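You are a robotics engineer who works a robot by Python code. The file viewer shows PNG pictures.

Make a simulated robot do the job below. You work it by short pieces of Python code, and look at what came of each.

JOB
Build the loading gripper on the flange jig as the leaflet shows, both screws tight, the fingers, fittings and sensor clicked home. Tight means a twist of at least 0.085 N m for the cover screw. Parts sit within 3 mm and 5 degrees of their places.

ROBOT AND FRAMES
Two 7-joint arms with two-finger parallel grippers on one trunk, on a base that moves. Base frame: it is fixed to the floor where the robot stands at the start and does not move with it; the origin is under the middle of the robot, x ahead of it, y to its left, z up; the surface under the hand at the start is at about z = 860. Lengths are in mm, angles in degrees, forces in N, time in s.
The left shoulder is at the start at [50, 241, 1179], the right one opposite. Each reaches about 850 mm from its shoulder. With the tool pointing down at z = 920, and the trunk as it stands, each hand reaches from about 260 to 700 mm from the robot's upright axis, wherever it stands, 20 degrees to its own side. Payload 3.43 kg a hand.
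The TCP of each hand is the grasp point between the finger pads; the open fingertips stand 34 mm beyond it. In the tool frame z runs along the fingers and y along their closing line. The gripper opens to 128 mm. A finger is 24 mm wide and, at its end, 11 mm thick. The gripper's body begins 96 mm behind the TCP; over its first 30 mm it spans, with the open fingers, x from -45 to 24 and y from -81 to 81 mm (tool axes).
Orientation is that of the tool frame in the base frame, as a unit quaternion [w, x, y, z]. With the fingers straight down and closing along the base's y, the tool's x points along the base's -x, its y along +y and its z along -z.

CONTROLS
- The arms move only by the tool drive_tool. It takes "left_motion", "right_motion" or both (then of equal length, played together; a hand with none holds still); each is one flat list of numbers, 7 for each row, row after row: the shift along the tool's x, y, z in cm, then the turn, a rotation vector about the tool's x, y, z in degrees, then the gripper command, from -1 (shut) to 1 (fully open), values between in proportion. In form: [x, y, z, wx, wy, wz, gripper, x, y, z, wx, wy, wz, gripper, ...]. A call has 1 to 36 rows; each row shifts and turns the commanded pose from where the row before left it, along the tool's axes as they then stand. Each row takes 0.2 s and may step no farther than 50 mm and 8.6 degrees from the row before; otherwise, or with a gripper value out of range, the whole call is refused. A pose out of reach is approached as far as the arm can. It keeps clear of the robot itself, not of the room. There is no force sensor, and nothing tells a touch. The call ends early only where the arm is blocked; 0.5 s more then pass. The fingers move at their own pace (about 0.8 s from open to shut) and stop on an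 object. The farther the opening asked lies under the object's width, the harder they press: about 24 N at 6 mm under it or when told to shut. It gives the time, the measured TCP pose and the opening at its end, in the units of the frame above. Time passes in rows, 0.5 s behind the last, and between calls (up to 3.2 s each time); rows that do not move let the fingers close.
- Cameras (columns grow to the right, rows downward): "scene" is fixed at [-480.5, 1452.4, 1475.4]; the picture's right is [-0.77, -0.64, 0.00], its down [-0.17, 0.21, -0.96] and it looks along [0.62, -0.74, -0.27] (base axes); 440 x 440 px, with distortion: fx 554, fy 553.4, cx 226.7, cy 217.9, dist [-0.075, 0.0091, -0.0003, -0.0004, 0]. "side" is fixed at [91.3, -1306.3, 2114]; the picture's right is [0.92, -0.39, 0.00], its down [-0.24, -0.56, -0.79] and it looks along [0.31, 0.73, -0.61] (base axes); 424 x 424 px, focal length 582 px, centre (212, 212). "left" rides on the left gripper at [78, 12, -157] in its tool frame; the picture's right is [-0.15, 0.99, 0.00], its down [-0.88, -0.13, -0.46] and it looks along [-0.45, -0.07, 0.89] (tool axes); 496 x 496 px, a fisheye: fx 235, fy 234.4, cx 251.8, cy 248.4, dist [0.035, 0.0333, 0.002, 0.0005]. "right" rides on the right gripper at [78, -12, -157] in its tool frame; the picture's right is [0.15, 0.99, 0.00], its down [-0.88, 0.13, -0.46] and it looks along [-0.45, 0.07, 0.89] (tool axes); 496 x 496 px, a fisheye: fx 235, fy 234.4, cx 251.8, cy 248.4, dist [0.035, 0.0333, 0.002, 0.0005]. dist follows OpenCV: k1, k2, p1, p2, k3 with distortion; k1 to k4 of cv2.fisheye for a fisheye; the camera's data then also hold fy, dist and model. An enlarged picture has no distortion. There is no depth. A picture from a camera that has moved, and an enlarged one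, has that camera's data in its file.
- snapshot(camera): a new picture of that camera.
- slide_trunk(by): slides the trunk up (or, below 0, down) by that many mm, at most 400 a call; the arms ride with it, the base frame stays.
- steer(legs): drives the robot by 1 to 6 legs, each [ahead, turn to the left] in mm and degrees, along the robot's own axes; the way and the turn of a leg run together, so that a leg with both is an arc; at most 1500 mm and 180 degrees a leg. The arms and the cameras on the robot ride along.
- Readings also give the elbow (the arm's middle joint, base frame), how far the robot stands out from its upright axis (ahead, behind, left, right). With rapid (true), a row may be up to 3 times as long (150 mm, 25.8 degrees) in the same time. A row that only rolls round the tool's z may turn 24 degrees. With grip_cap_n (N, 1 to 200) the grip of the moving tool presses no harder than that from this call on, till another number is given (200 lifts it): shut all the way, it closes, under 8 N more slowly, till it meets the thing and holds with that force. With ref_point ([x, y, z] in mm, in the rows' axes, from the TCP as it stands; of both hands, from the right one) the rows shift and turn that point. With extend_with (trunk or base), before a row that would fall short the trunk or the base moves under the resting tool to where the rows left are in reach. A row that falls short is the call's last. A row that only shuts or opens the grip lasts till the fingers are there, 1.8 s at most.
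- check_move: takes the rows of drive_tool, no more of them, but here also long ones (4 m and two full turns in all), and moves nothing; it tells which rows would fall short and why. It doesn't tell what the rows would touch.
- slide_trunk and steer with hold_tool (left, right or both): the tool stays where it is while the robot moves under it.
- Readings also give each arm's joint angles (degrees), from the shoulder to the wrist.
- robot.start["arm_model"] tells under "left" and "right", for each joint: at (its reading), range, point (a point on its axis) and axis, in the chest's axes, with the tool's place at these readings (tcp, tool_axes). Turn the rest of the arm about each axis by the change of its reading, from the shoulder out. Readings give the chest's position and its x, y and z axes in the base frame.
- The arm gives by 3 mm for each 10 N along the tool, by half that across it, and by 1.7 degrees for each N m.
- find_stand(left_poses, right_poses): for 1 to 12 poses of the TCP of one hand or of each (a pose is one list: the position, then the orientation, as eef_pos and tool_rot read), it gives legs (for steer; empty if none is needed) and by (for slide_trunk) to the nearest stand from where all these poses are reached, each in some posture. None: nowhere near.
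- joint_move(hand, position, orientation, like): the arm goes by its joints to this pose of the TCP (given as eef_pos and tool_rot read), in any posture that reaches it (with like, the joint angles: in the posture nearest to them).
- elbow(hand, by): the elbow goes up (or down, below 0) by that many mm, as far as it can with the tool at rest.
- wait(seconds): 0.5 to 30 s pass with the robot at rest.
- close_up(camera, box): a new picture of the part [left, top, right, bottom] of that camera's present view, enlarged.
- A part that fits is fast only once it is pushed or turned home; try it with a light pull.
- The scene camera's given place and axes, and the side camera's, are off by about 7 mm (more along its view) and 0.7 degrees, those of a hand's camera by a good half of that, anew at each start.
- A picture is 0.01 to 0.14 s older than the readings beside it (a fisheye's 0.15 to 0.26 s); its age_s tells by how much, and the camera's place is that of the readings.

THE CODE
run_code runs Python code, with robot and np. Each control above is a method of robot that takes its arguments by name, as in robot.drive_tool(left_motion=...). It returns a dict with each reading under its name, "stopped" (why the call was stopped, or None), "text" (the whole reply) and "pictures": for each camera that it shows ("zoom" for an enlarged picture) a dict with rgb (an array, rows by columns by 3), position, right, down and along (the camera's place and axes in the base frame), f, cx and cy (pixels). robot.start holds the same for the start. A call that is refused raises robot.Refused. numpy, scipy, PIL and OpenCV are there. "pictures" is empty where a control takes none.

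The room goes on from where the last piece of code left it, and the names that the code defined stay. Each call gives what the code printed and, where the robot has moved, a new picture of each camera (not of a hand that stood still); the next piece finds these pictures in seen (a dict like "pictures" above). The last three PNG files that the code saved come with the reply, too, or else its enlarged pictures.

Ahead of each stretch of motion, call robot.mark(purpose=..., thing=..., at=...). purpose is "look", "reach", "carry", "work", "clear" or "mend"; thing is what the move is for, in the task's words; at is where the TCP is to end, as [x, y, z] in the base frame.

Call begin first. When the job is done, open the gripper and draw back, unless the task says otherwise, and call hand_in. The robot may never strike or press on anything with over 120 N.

Request:
begin()

```text
The code runs in /workdir/runs/start0.
time_s: 0.0
left_eef_pos: [403.2, 284.2, 1168.3]
left_tool_rot: [0.0, -0.001, 1.0, 0.0]
left_grip_width: 128.3
left_joint angles: [-26.9, 132.4, 48.2, 100.5, 128.9, -94.4, 39.2]
left_elbow: [161.5, 460.8, 1371.6]
right_eef_pos: [412.9, -153.7, 1130.4]
right_tool_rot: [-0.001, 0.0, 1.0, 0.001]
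right_grip_width: 128.1
right_joint angles: [100.5, 35.0, -68.1, 101.4, -74.7, 115.2, -108.5]
right_elbow: [309.9, -407.3, 1234.0]
trunk travel left (down, up): [-350.0, 51.0]
robot x, y, heading: [-1.0, 0.0, -0.1]
stands out: [458.0, 280.0, 534.0, 472.0]
chest position: [-0.4, -0.1, 1178.4]
chest axes: [[1.0, 0.0, 0.0], [0.0, 1.0, 0.0], [0.0, 0.0, 1.0]]
at 0 s; pictures: scene, right, left, side
```

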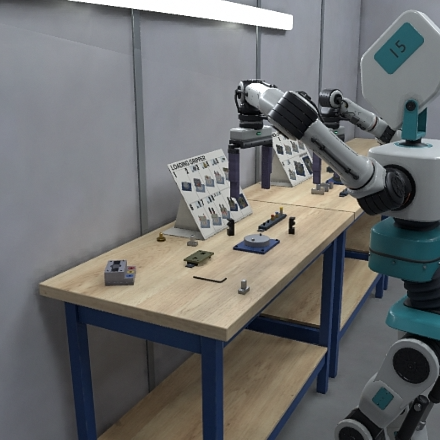

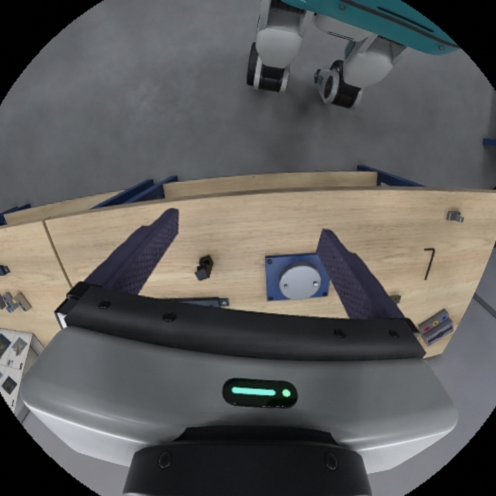

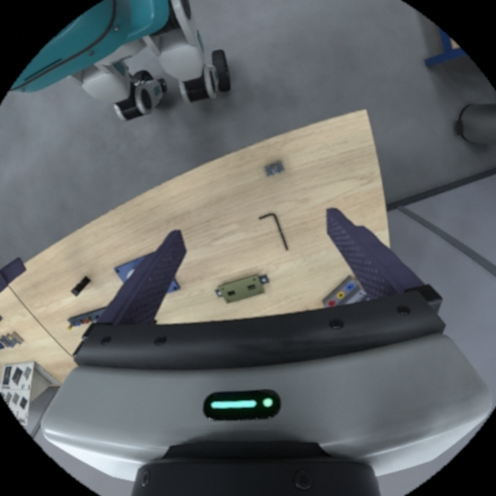

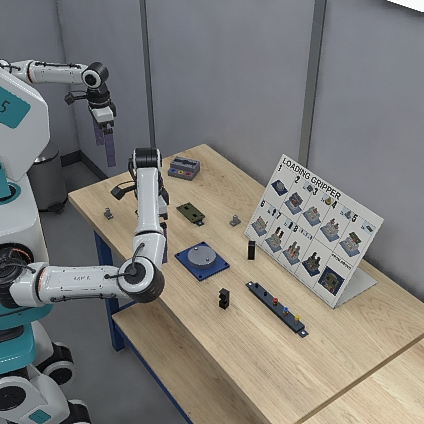

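```python
from PIL import Image
import cv2
def save(p,name,scale=None):
    im=Image.fromarray(p['rgb'] if isinstance(p,dict) else p)
    if scale: im=im.resize((int(im.width*scale),int(im.height*scale)),Image.LANCZOS)
    im.save(name)
r=robot.close_up(camera='side',box=[240,150,390,310])
z=r['pictures']['zoom']; print(z['rgb'].shape,{k:v for k,v in z.items() if k!='rgb'})
print(r['text'])
save(z,'a.png')
print(robot.start.keys())
print(robot.start['arm_model'])
```

```text
(424, 424, 3) {'position': array([   91.3, -1306.3,  2114. ]), 'right': array([ 0.9208, -0.39  ,  0.    ]), 'down': array([-0.2368, -0.5592, -0.7945]), 'along': array([ 0.3099,  0.7316, -0.6073]), 'f': 1543.5, 'cx': -60.9, 'cy': 164.3, 'age_s': 0.083}
2.65 times; it has an f, cx and cy of its own
dict_keys(['stopped', 'text', 'time_s', 'left_eef_pos', 'left_tool_rot', 'left_grip_width', 'left_joint angles', 'left_elbow', 'right_eef_pos', 'right_tool_rot', 'right_grip_width', 'right_joint angles', 'right_elbow', 'trunk travel left (down, up)', 'robot x, y, heading', 'stands out', 'chest position', 'chest axes', 'pictures', 'arm_model'])
{'left': {'at': [-26.85, 132.39, 48.19, 100.49, 128.89, -94.4, 39.17], 'range': [[-66.0, 170.0], [-23.0, 147.0], [-147.0, 147.0], [2.0, 144.0], [-164.0, 164.0], [-115.0, 115.0], [-172.0, 172.0]], 'point': [[50.0, 176.7, 0.0], [50.0, 241.1, 0.0], [78.3, 309.8, 55.9], [161.3, 460.1, 190.3], [244.6, 412.4, 210.2], [402.5, 284.2, 226.0], [402.5, 284.2, 171.0]], 'axis': [[0.0, -1.0, 0.0], [0.8922, 0.0, -0.4517], [-0.3045, -0.7386, -0.6015], [0.4427, 0.4494, -0.776], [-0.7739, 0.6285, -0.0775], [-0.6304, -0.7763, -0.0001], [-0.0007, 0.0004, 1.0]], 'slides': [False, False, False, False, False, False, False], 'tcp': [402.7, 284.1, -10.0], 'tool_axes': [[-1.0, -0.0015, -0.0007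], [-0.0015, 1.0, -0.0004], [0.0007, -0.0004, -1.0]]}, 'right': {'at': [100.51, 34.96, -68.1, 101.35, -74.73, 115.16, -108.46], 'range': [[-66.0, 170.0], [-23.0, 147.0], [-147.0, 147.0], [2.0, 144.0], [-164.0, 164.0], [-115.0, 115.0], [-172.0, 172.0]], 'point': [[50.0, -176.8, 0.0], [50.0, -241.2, 0.0], [124.9, -294.4, 13.9], [308.9, -403.6, 55.6], [354.1, -329.4, 101.2], [412.6, -154.3, 188.0], [412.6, -154.3, 133.0]], 'axis': [[0.0, -1.0, 0.0], [0.1824, 0.0, -0.9832], [0.8058, -0.573, 0.1495], [-0.3794, -0.3058, 0.8732], [0.2871, 0.8583, 0.4253], [-0.9484, 0.317, 0.0005], [-0.0004, 0.0002, -1.0]], 'slides': [False, False, False, False, False, False, False], 'tcp': [412.5, -154.2, -48.0], 'tool_axes': [[-1.0, 0.0003, 0.0004], [0.0003, 1.0, 0.0002], [-0.0004, 0.0002, -1.0]]}}
at 0 s; pictures: a.png
```

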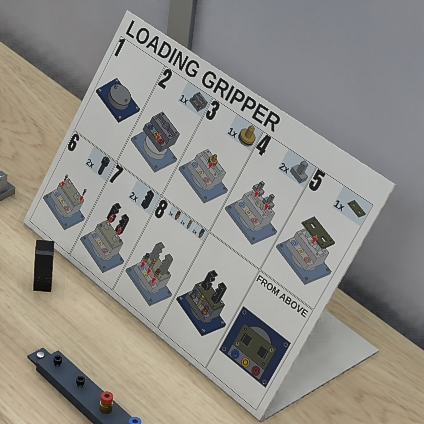

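```python
def zoom(cam,box,name=None,scale=2):
    r=robot.close_up(camera=cam,box=box)
    z=r['pictures']['zoom']
    if name: save(z,name,scale)
    return z
z1=zoom('side',[262,160,326,224],'a.png')
z2=zoom('side',[305,185,375,255],'b.png')
z3=zoom('side',[246,194,316,264],'c.png')
```

```text
at 0 s; pictures: a.png, b.png, c.png
```

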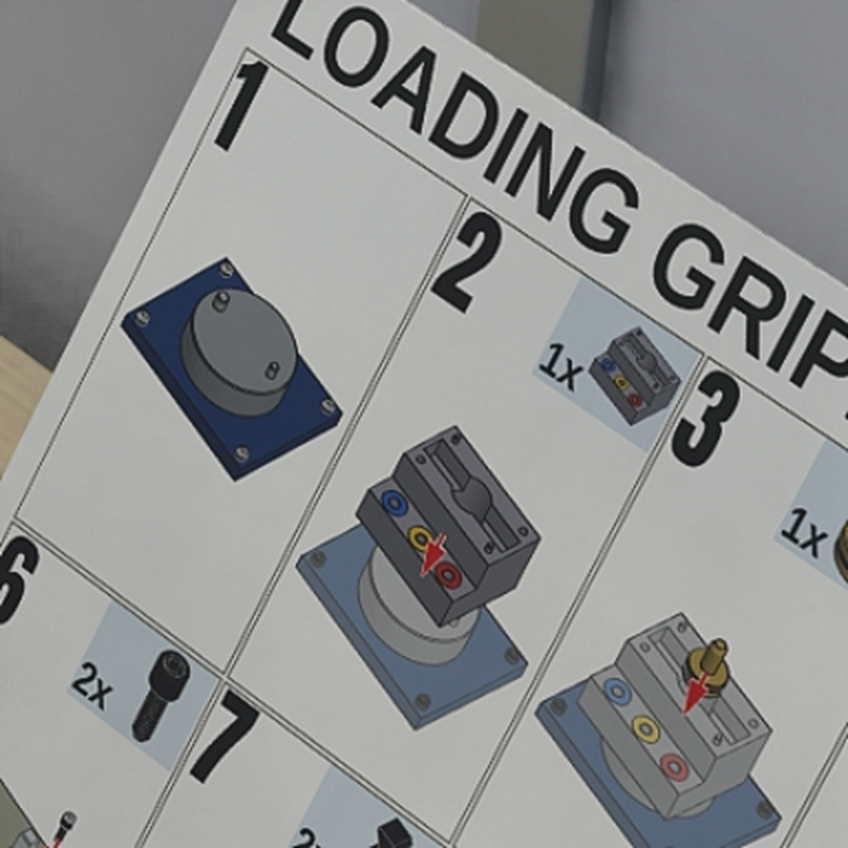

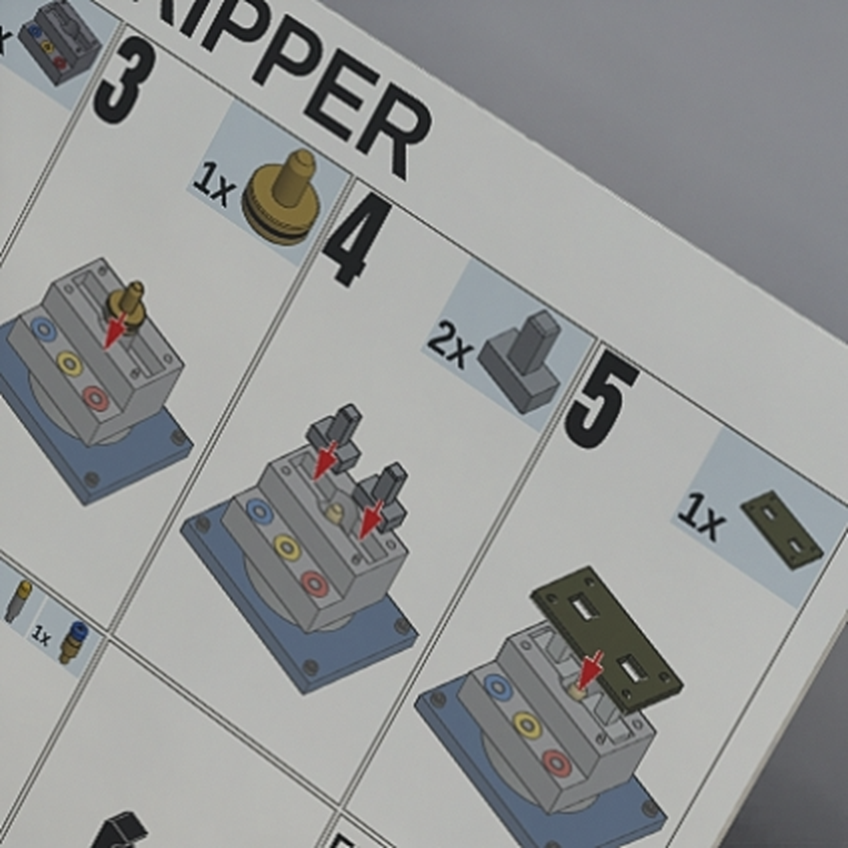

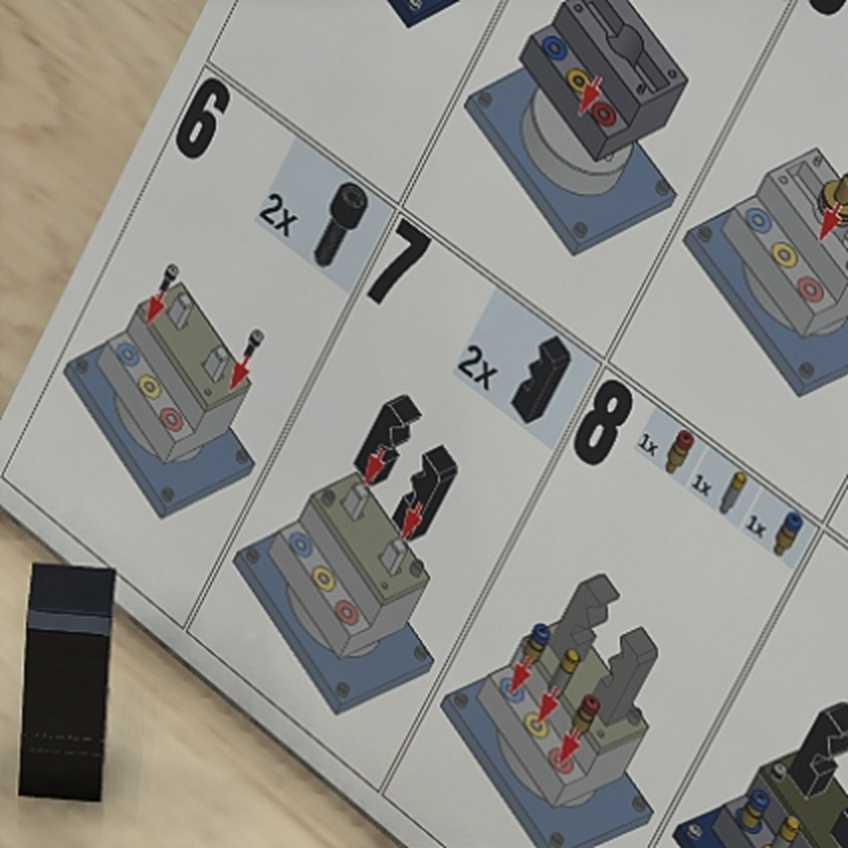

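```python
z1=zoom('side',[295,238,360,303],'a.png')
z2=zoom('side',[170,225,240,295],'b.png')
z3=zoom('side',[240,272,312,344],'c.png')
```

```text
at 0 s; pictures: a.png, b.png, c.png
```

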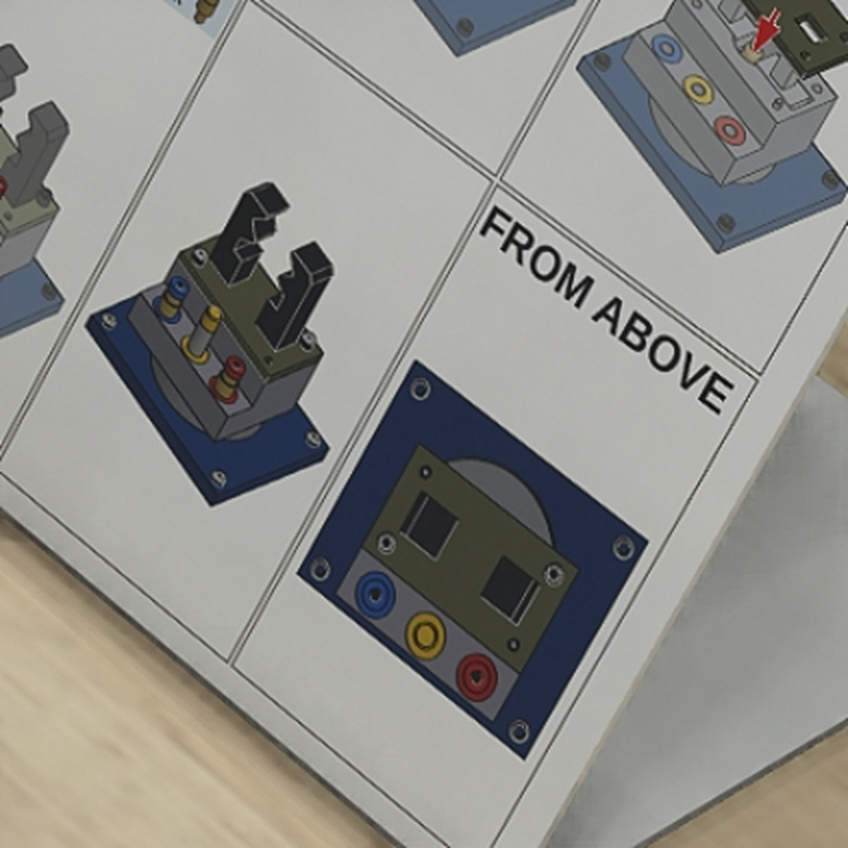

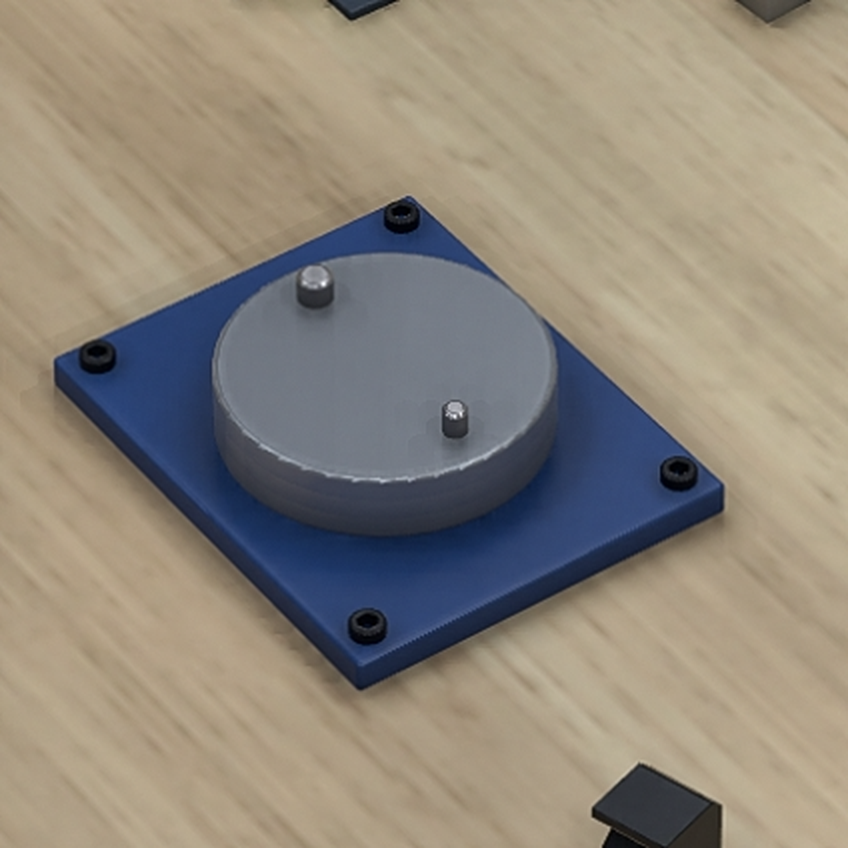

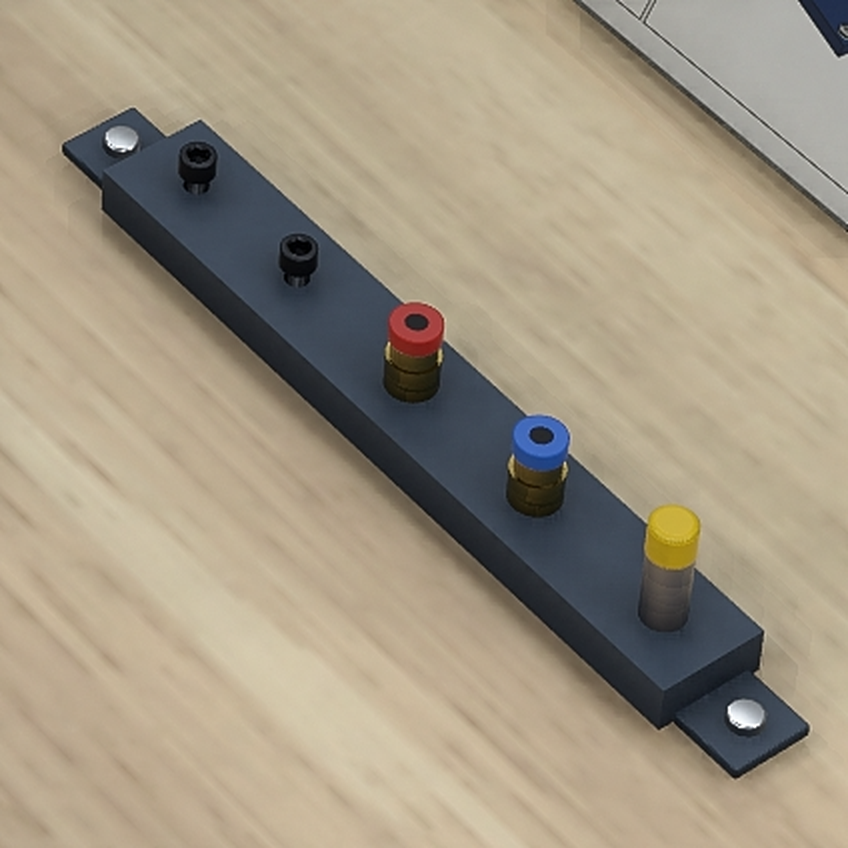

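```python
z1=zoom('side',[152,138,216,202],'a.png')
z2=zoom('side',[170,190,260,280],'b.png')
z3=zoom('side',[195,268,255,328],'c.png')
```

```text
at 0 s; pictures: a.png, b.png, c.png
```

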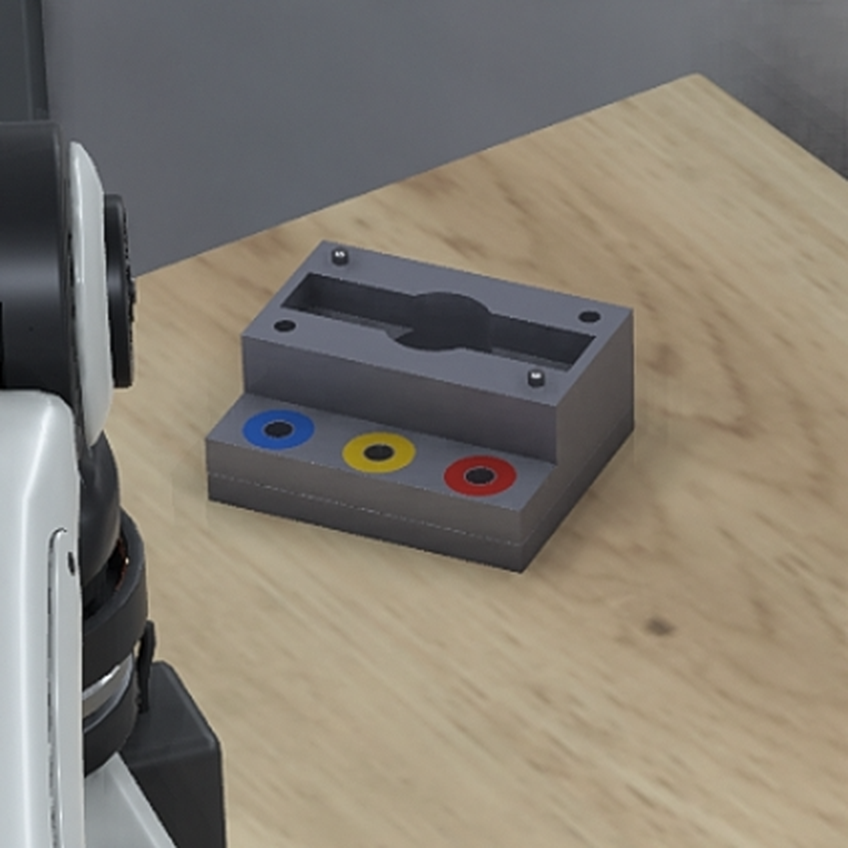

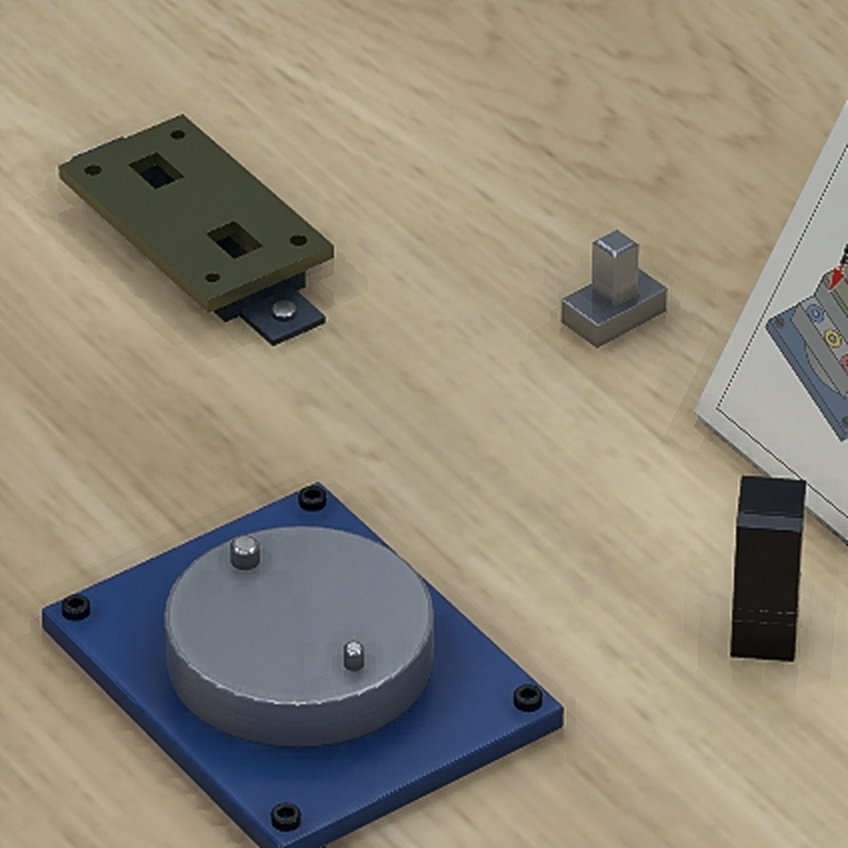

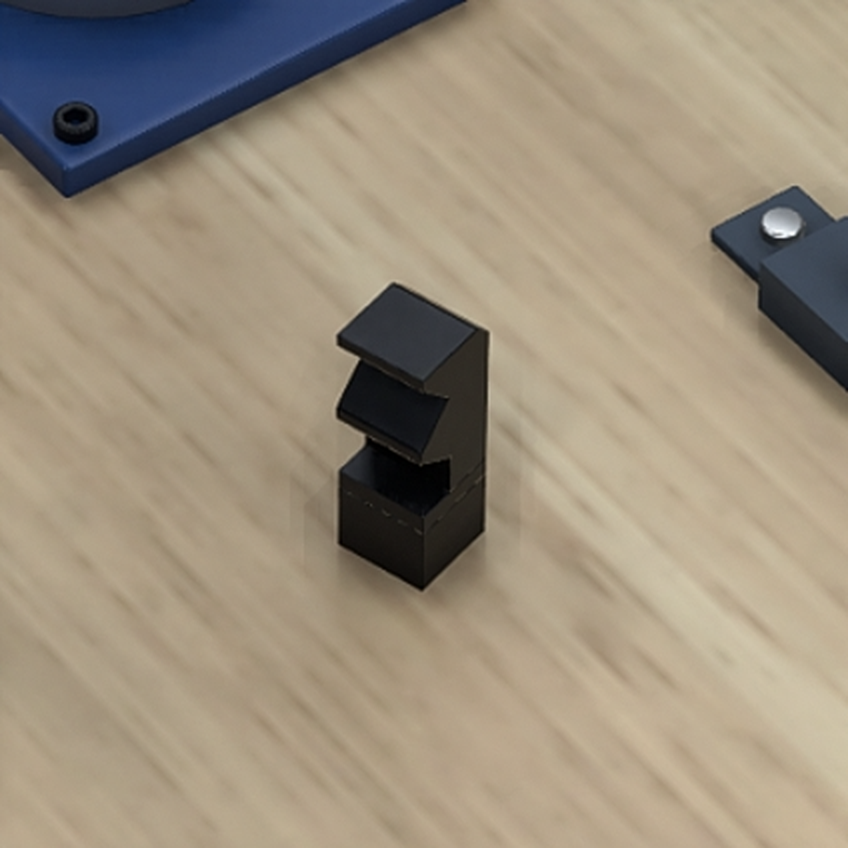

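```python
z1=zoom('scene',[85,235,158,308],'a.png')
z2=zoom('scene',[150,215,230,295],'b.png')
z3=zoom('scene',[215,195,305,300],'c.png')
```

```text
at 0 s; pictures: a.png, b.png, c.png
```

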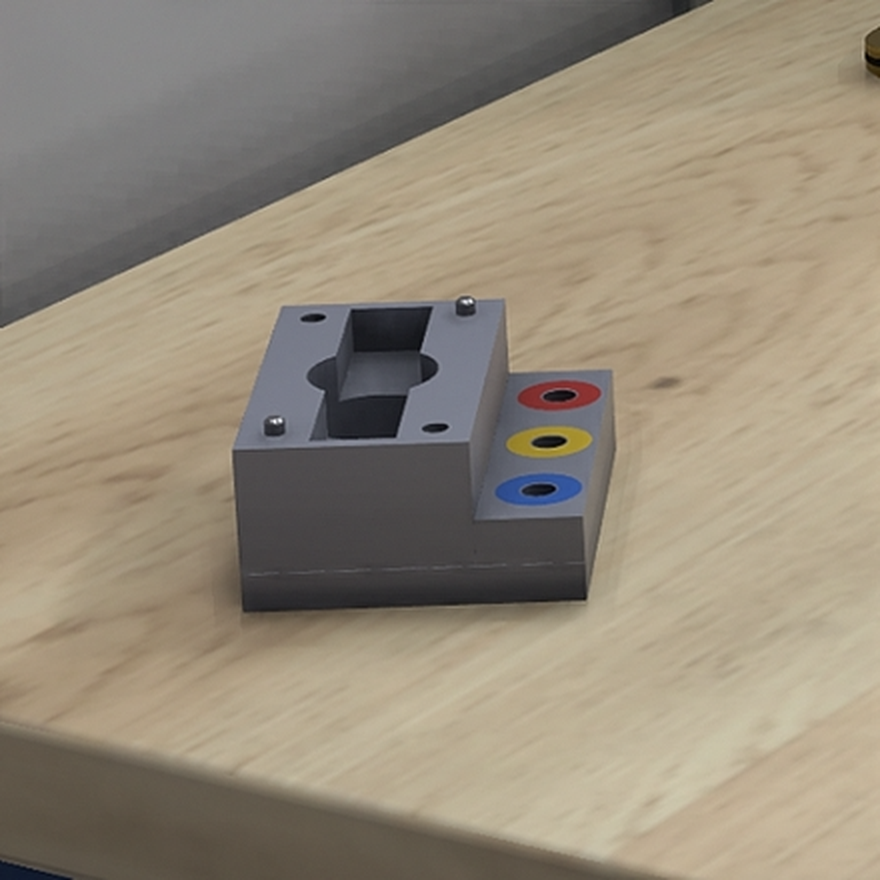

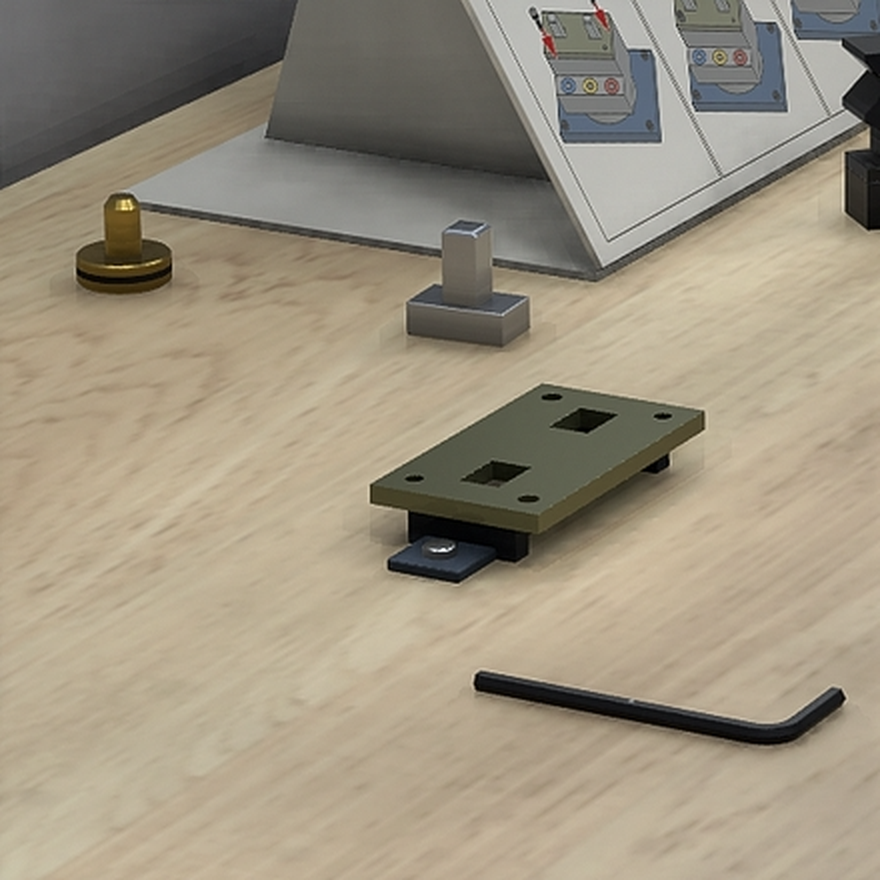

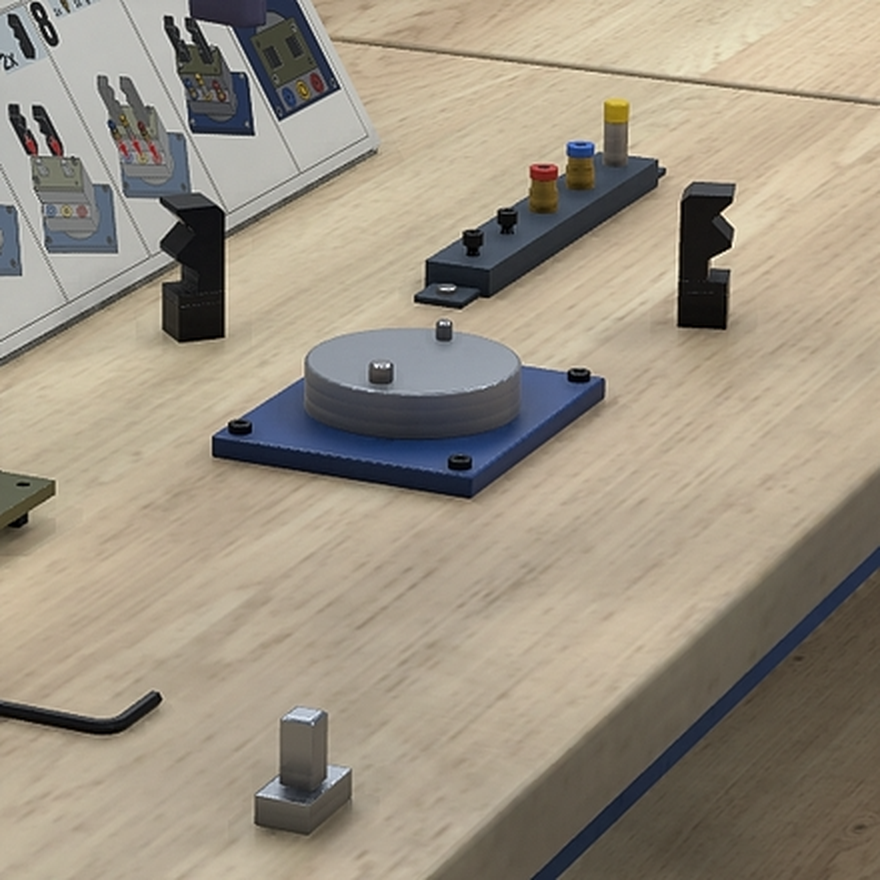

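```python
z1=zoom('right',[255,235,340,320],'a.png')
print({k:v for k,v in z1.items() if k!='rgb'}, z1['rgb'].shape)
z2=zoom('left',[205,150,365,310],'b.png')
print({k:v for k,v in z2.items() if k!='rgb'})
z3=zoom('right',[150,235,240,325],'c.png')
for c,p in robot.start['pictures'].items(): print(c,{k:v for k,v in p.items() if k!='rgb'})
```

```text
{'position': array([ 335.6, -165.5, 1286.8]), 'right': array([-1.462e-01,  9.893e-01,  1.000e-04]), 'down': array([0.8802, 0.13  , 0.4565]), 'along': array([ 0.4516,  0.0668, -0.8898]), 'f': 1272.7, 'cx': -17.3, 'cy': 77.2, 'age_s': 0.215} (496, 496, 3)
{'position': array([ 325.5,  295.8, 1326.4]), 'right': array([ 1.456e-01,  9.893e-01, -3.000e-04]), 'down': array([ 0.8804, -0.1294,  0.4562]), 'along': array([ 0.4512, -0.0667, -0.8899]), 'f': 648.8, 'cx': 139.6, 'cy': 308.8, 'age_s': 0.199}
scene {'position': array([-480.5, 1452.4, 1475.4]), 'right': array([-0.7682, -0.6402,  0.    ]), 'down': array([-0.1728,  0.2074, -0.9629]), 'along': array([ 0.6164, -0.7397, -0.2699]), 'f': 554.0, 'cx': 226.7, 'cy': 217.9, 'fy': 553.4, 'dist': array([-0.075 ,  0.0091, -0.0003, -0.0004,  0.    ]), 'model': 'radial', 'age_s': 0.082}
right {'position': array([ 335.6, -165.5, 1286.8]), 'right': array([-1.462e-01,  9.893e-01,  1.000e-04]), 'down': array([0.8802, 0.13  , 0.4565]), 'along': array([ 0.4516,  0.0668, -0.8898]), 'f': 235.0, 'cx': 251.8, 'cy': 248.4, 'fy': 234.4, 'dist': array([0.035 , 0.0333, 0.002 , 0.0005]), 'model': 'fisheye', 'age_s': 0.215}
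left {'position': array([ 325.5,  295.8, 1326.4]), 'right': array([ 1.456e-01,  9.893e-01, -3.000e-04]), 'down': array([ 0.8804, -0.1294,  0.4562]), 'along': array([ 0.4512, -0.0667, -0.8899]), 'f': 235.0, 'cx': 251.8, 'cy': 248.4, 'fy': 234.4, 'dist': array([0.035 , 0.0333, 0.002 , 0.0005]), 'model': 'fisheye', 'age_s': 0.199}
side {'position': array([   91.3, -1306.3,  2114. ]), 'right': array([ 0.9208, -0.39  ,  0.    ]), 'down': array([-0.2368, -0.5592, -0.7945]), 'along': array([ 0.3099,  0.7316, -0.6073]), 'f': 582.5, 'cx': 212.0, 'cy': 212.0, 'age_s': 0.083}
at 0 s; pictures: a.png, b.png, c.png
```

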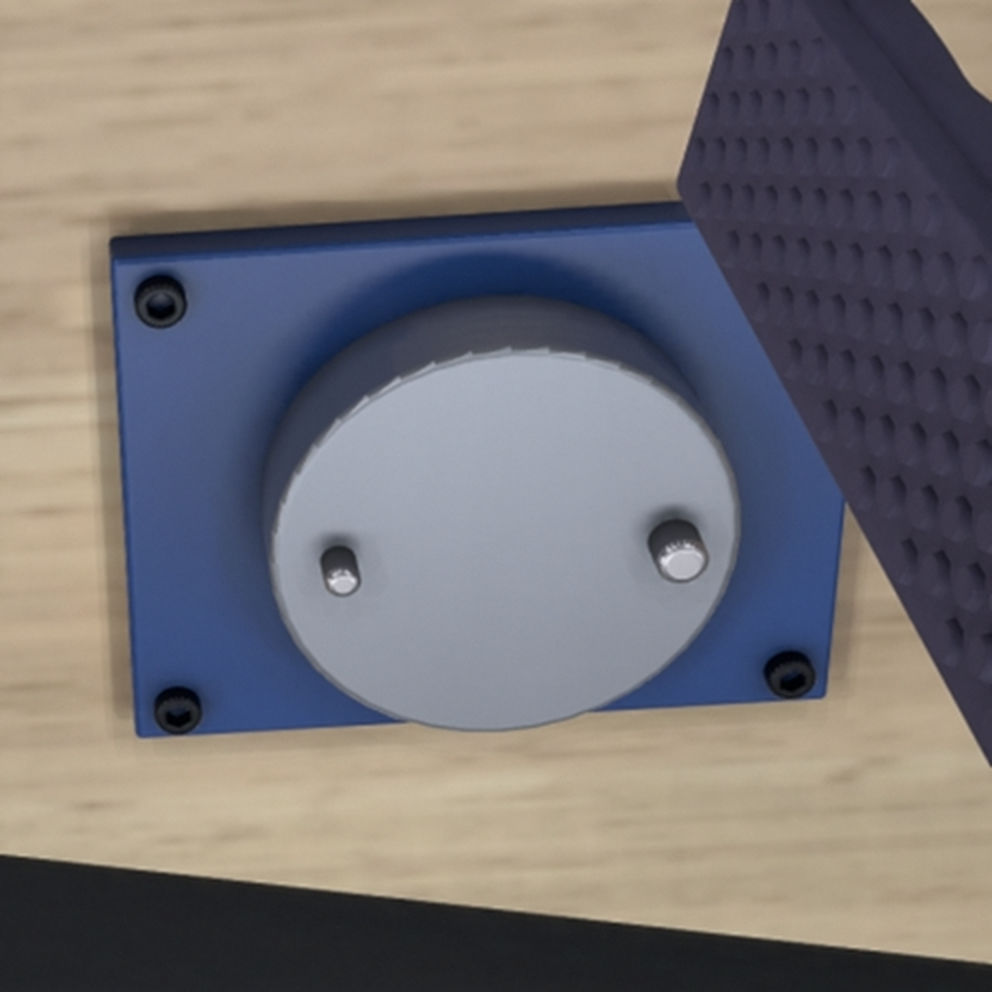

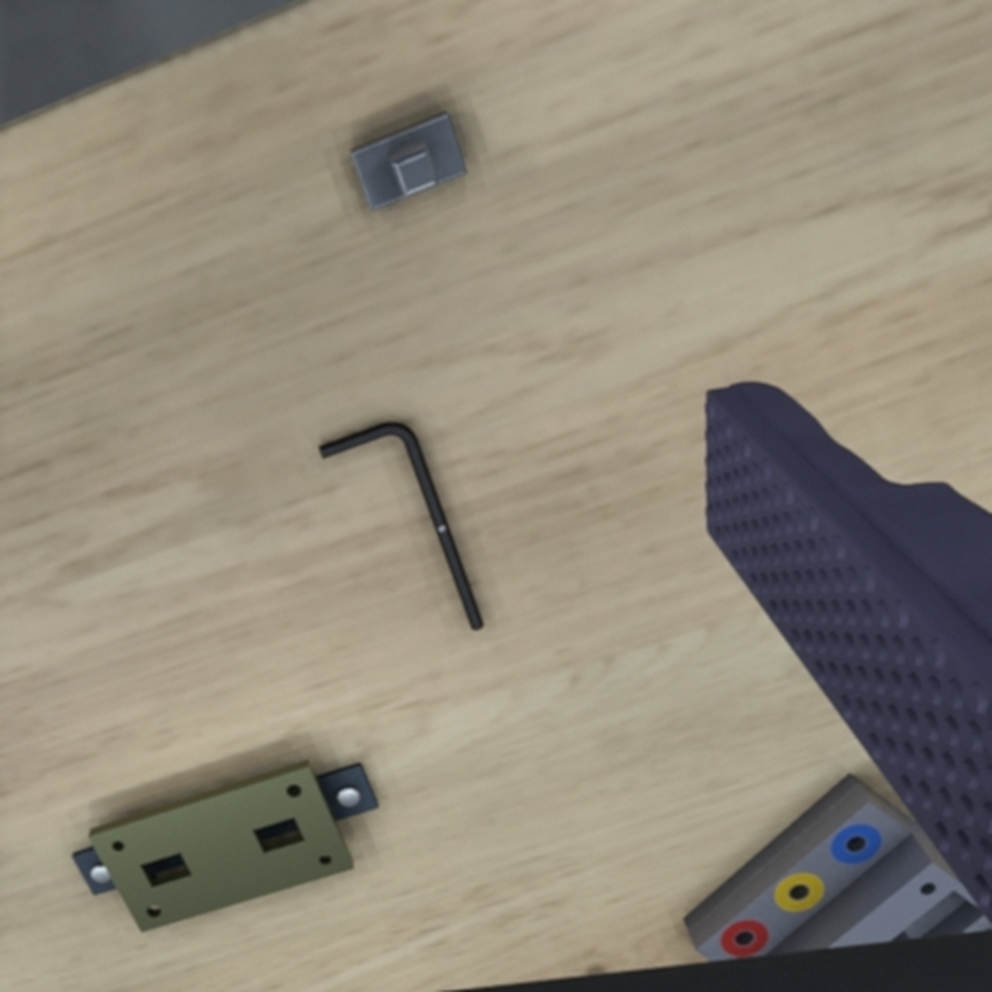

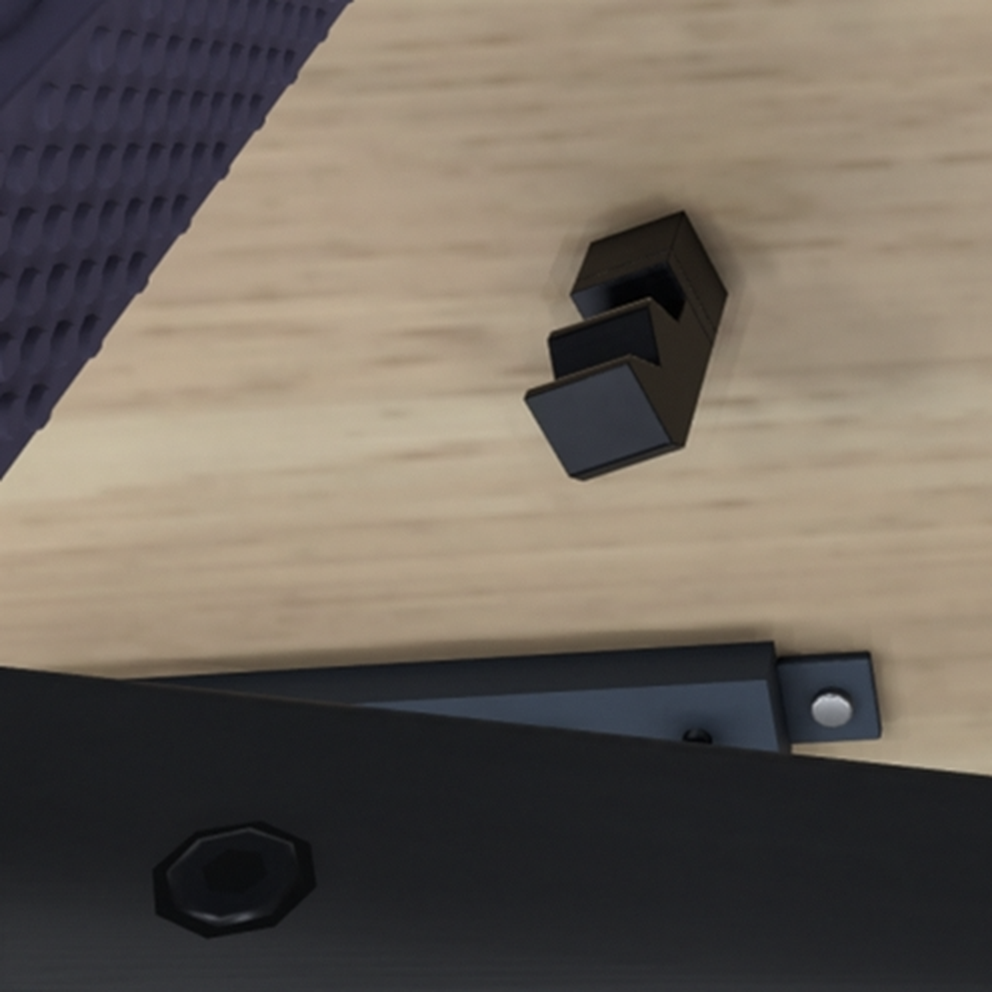

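```python
from scipy.spatial.transform import Rotation as Rot
from scipy.optimize import least_squares
from PIL import ImageDraw
import pickle
np.set_printoptions(precision=2,suppress=True,linewidth=160)
def q2R(q): return Rot.from_quat([q[1],q[2],q[3],q[0]]).as_matrix()
def R2q(R):
    q=Rot.from_matrix(R).as_quat(); return [q[3],q[0],q[1],q[2]]
ST={k:v for k,v in robot.start.items()}
V={}
def Z(cam,box,vid,out=None):
    z=robot.close_up(camera=cam,box=[float(b) for b in box])['pictures']['zoom']
    v=dict(z); v['cam']=cam
    v['R']=np.array([z['right'],z['down'],z['along']]).T
    u,s,vt=np.linalg.svd(v['R']); v['R']=u@vt
    v['t']=ST['time_s']
    for h in ('left','right'):
        v[h+'_p']=np.array(ST[h+'_eef_pos']); v[h+'_R']=q2R(ST[h+'_tool_rot']); v[h+'_w']=ST[h+'_grip_width']
    V[vid]=v
    if out: save(z,out,2)
    return v
CAL={c:np.zeros(6) for c in ('scene','side','left','right')}
def campose(v,cal=None):
    c=(cal or CAL)[v['cam']]
    return v['position']+v['R']@c[:3], v['R']@Rot.from_rotvec(np.radians(c[3:])).as_matrix()
def proj(vid,P,cal=None):
    v=V[vid] if isinstance(vid,str) else vid
    p,R=campose(v,cal); X=(np.asarray(P,float)-p)@R
    return 2*np.stack([v['f']*X[...,0]/X[...,2]+v['cx'],v['f']*X[...,1]/X[...,2]+v['cy']],-1)
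def ray(vid,uv):
    v=V[vid]; p,R=campose(v)
    d=R@np.array([(uv[0]/2-v['cx'])/v['f'],(uv[1]/2-v['cy'])/v['f'],1]); return p,d/np.linalg.norm(d)
def onz(vid,uv,z):
    p,d=ray(vid,uv); return p+d*(z-p[2])/d[2]
def tri(*obs):
    A=np.zeros((3,3));b=np.zeros(3);rs=[]
    for vid,uv in obs:
        p,d=ray(vid,uv); M=np.eye(3)-np.outer(d,d);A+=M;b+=M@p;rs.append((M,p))
    X=np.linalg.solve(A,b); return X,[round(float(np.linalg.norm(M@(X-p))),2) for M,p in rs]
Z('side',[170,225,240,295],'s_jig');Z('side',[152,138,216,202],'s_hous');Z('side',[170,190,260,280],'s_cov')
Z('side',[240,272,312,344],'s_rack');Z('side',[195,268,255,328],'s_f1')
Z('scene',[85,235,158,308],'c_hous');Z('scene',[150,215,230,295],'c_cov');Z('scene',[215,195,305,300],'c_jig')
Z('right',[255,235,340,320],'r_jig');Z('left',[205,150,365,310],'l_all');Z('right',[150,235,240,325],'r_f1')
Z('side',[80,185,150,255],'s_j1','a.png')
Z('left',[205,250,285,330],'l_cov','b.png')
Z('left',[40,245,190,335],'l_jig','c.png')
print(tri(('s_jig',(314,273)),('c_jig',(380,365)),('r_jig',(683,563))))
print(tri(('s_jig',(455,408)),('c_jig',(444,322)),('r_jig',(342,582))))
print(tri(('s_hous',(278,429)),('c_hous',(538,489)),('l_all',(856,843))))
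print(tri(('s_hous',(479,476)),('c_hous',(559,395)),('l_all',(744,938))))
```

```text
(array([598.49,  11.75, 895.79]), [5.16, 4.4, 2.14])
(array([612.26, -51.23, 896.08]), [5.25, 4.75, 1.65])
(array([689.17, 485.98, 881.69]), [4.75, 1.99, 2.83])
(array([734.35, 440.33, 881.6 ]), [4.84, 2.0, 2.88])
at 0 s; pictures: a.png, b.png, c.png
```

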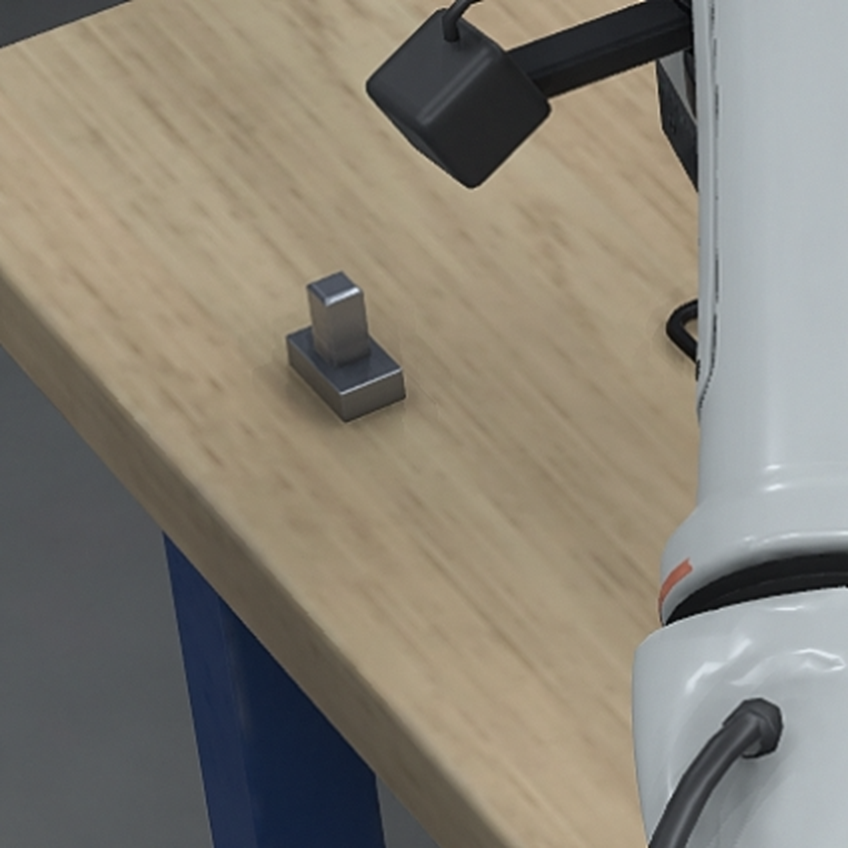

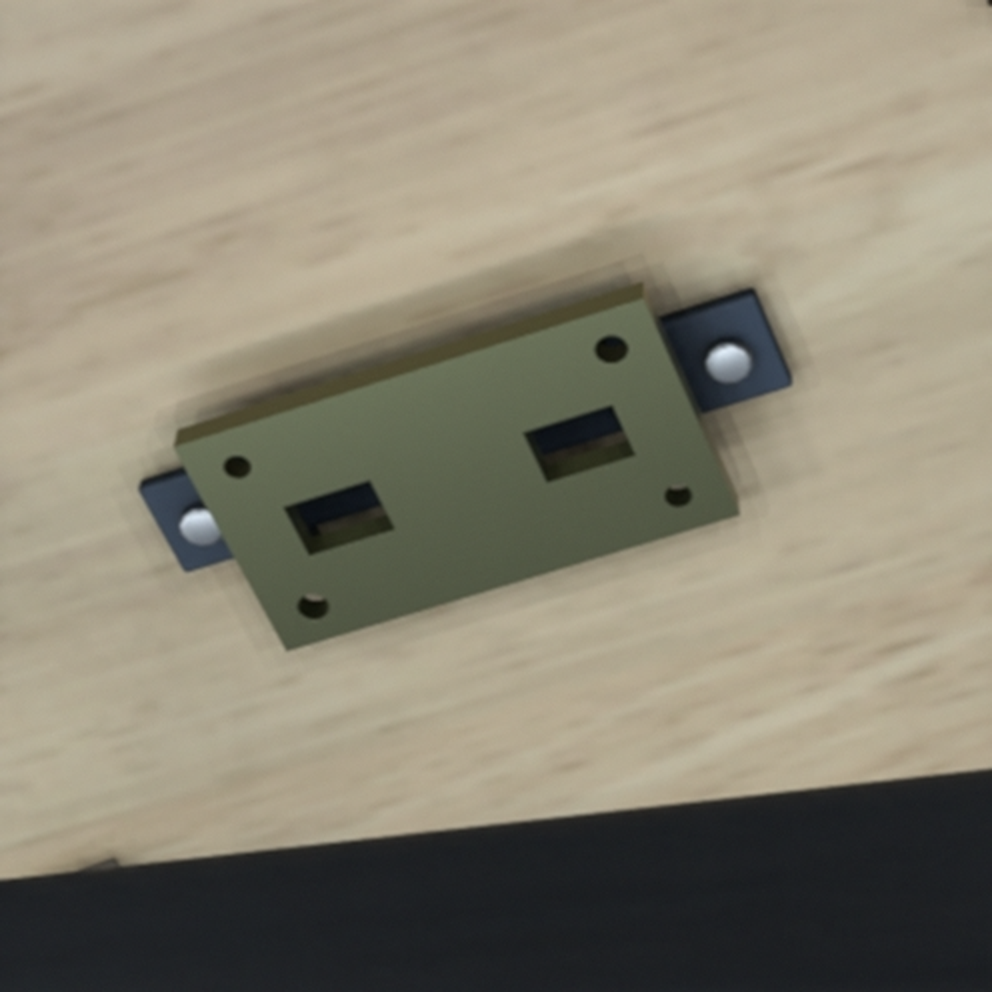

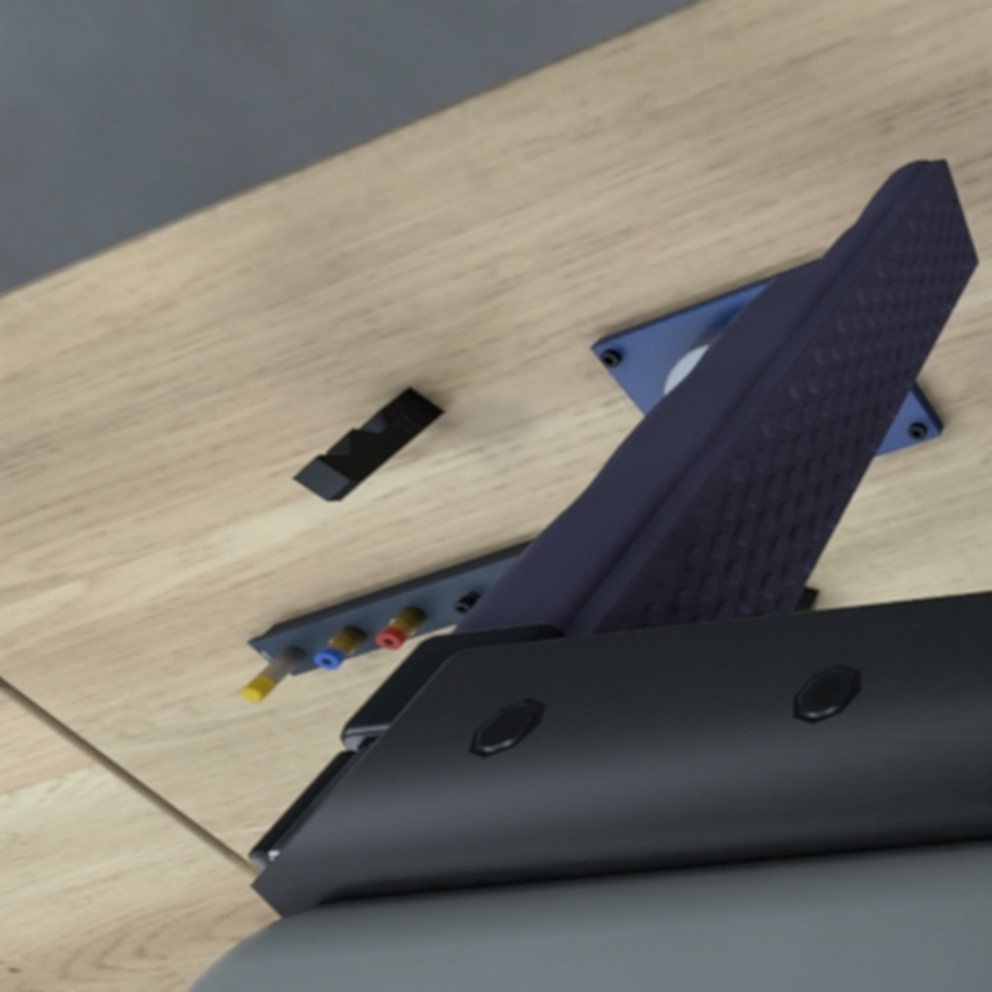

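```python
def mosaic(vids,name,cols=None):
    ims=[V[v]['rgb'] for v in vids]
    ims=[cv2.resize(i,(i.shape[1]*2,i.shape[0]*2),interpolation=cv2.INTER_CUBIC) for i in ims]
    H=max(i.shape[0] for i in ims)
    ims=[np.pad(i,((0,H-i.shape[0]),(0,0),(0,0))) for i in ims]
    Image.fromarray(np.hstack(ims)).save(name)
Z('side',[75,110,145,180],'s_ltip','a.png')
Z('scene',[215,135,288,208],'c_ltip','b.png')
Z('side',[120,205,190,275],'s_rtip','c.png')
```

```text
at 0 s; pictures: a.png, b.png, c.png
```

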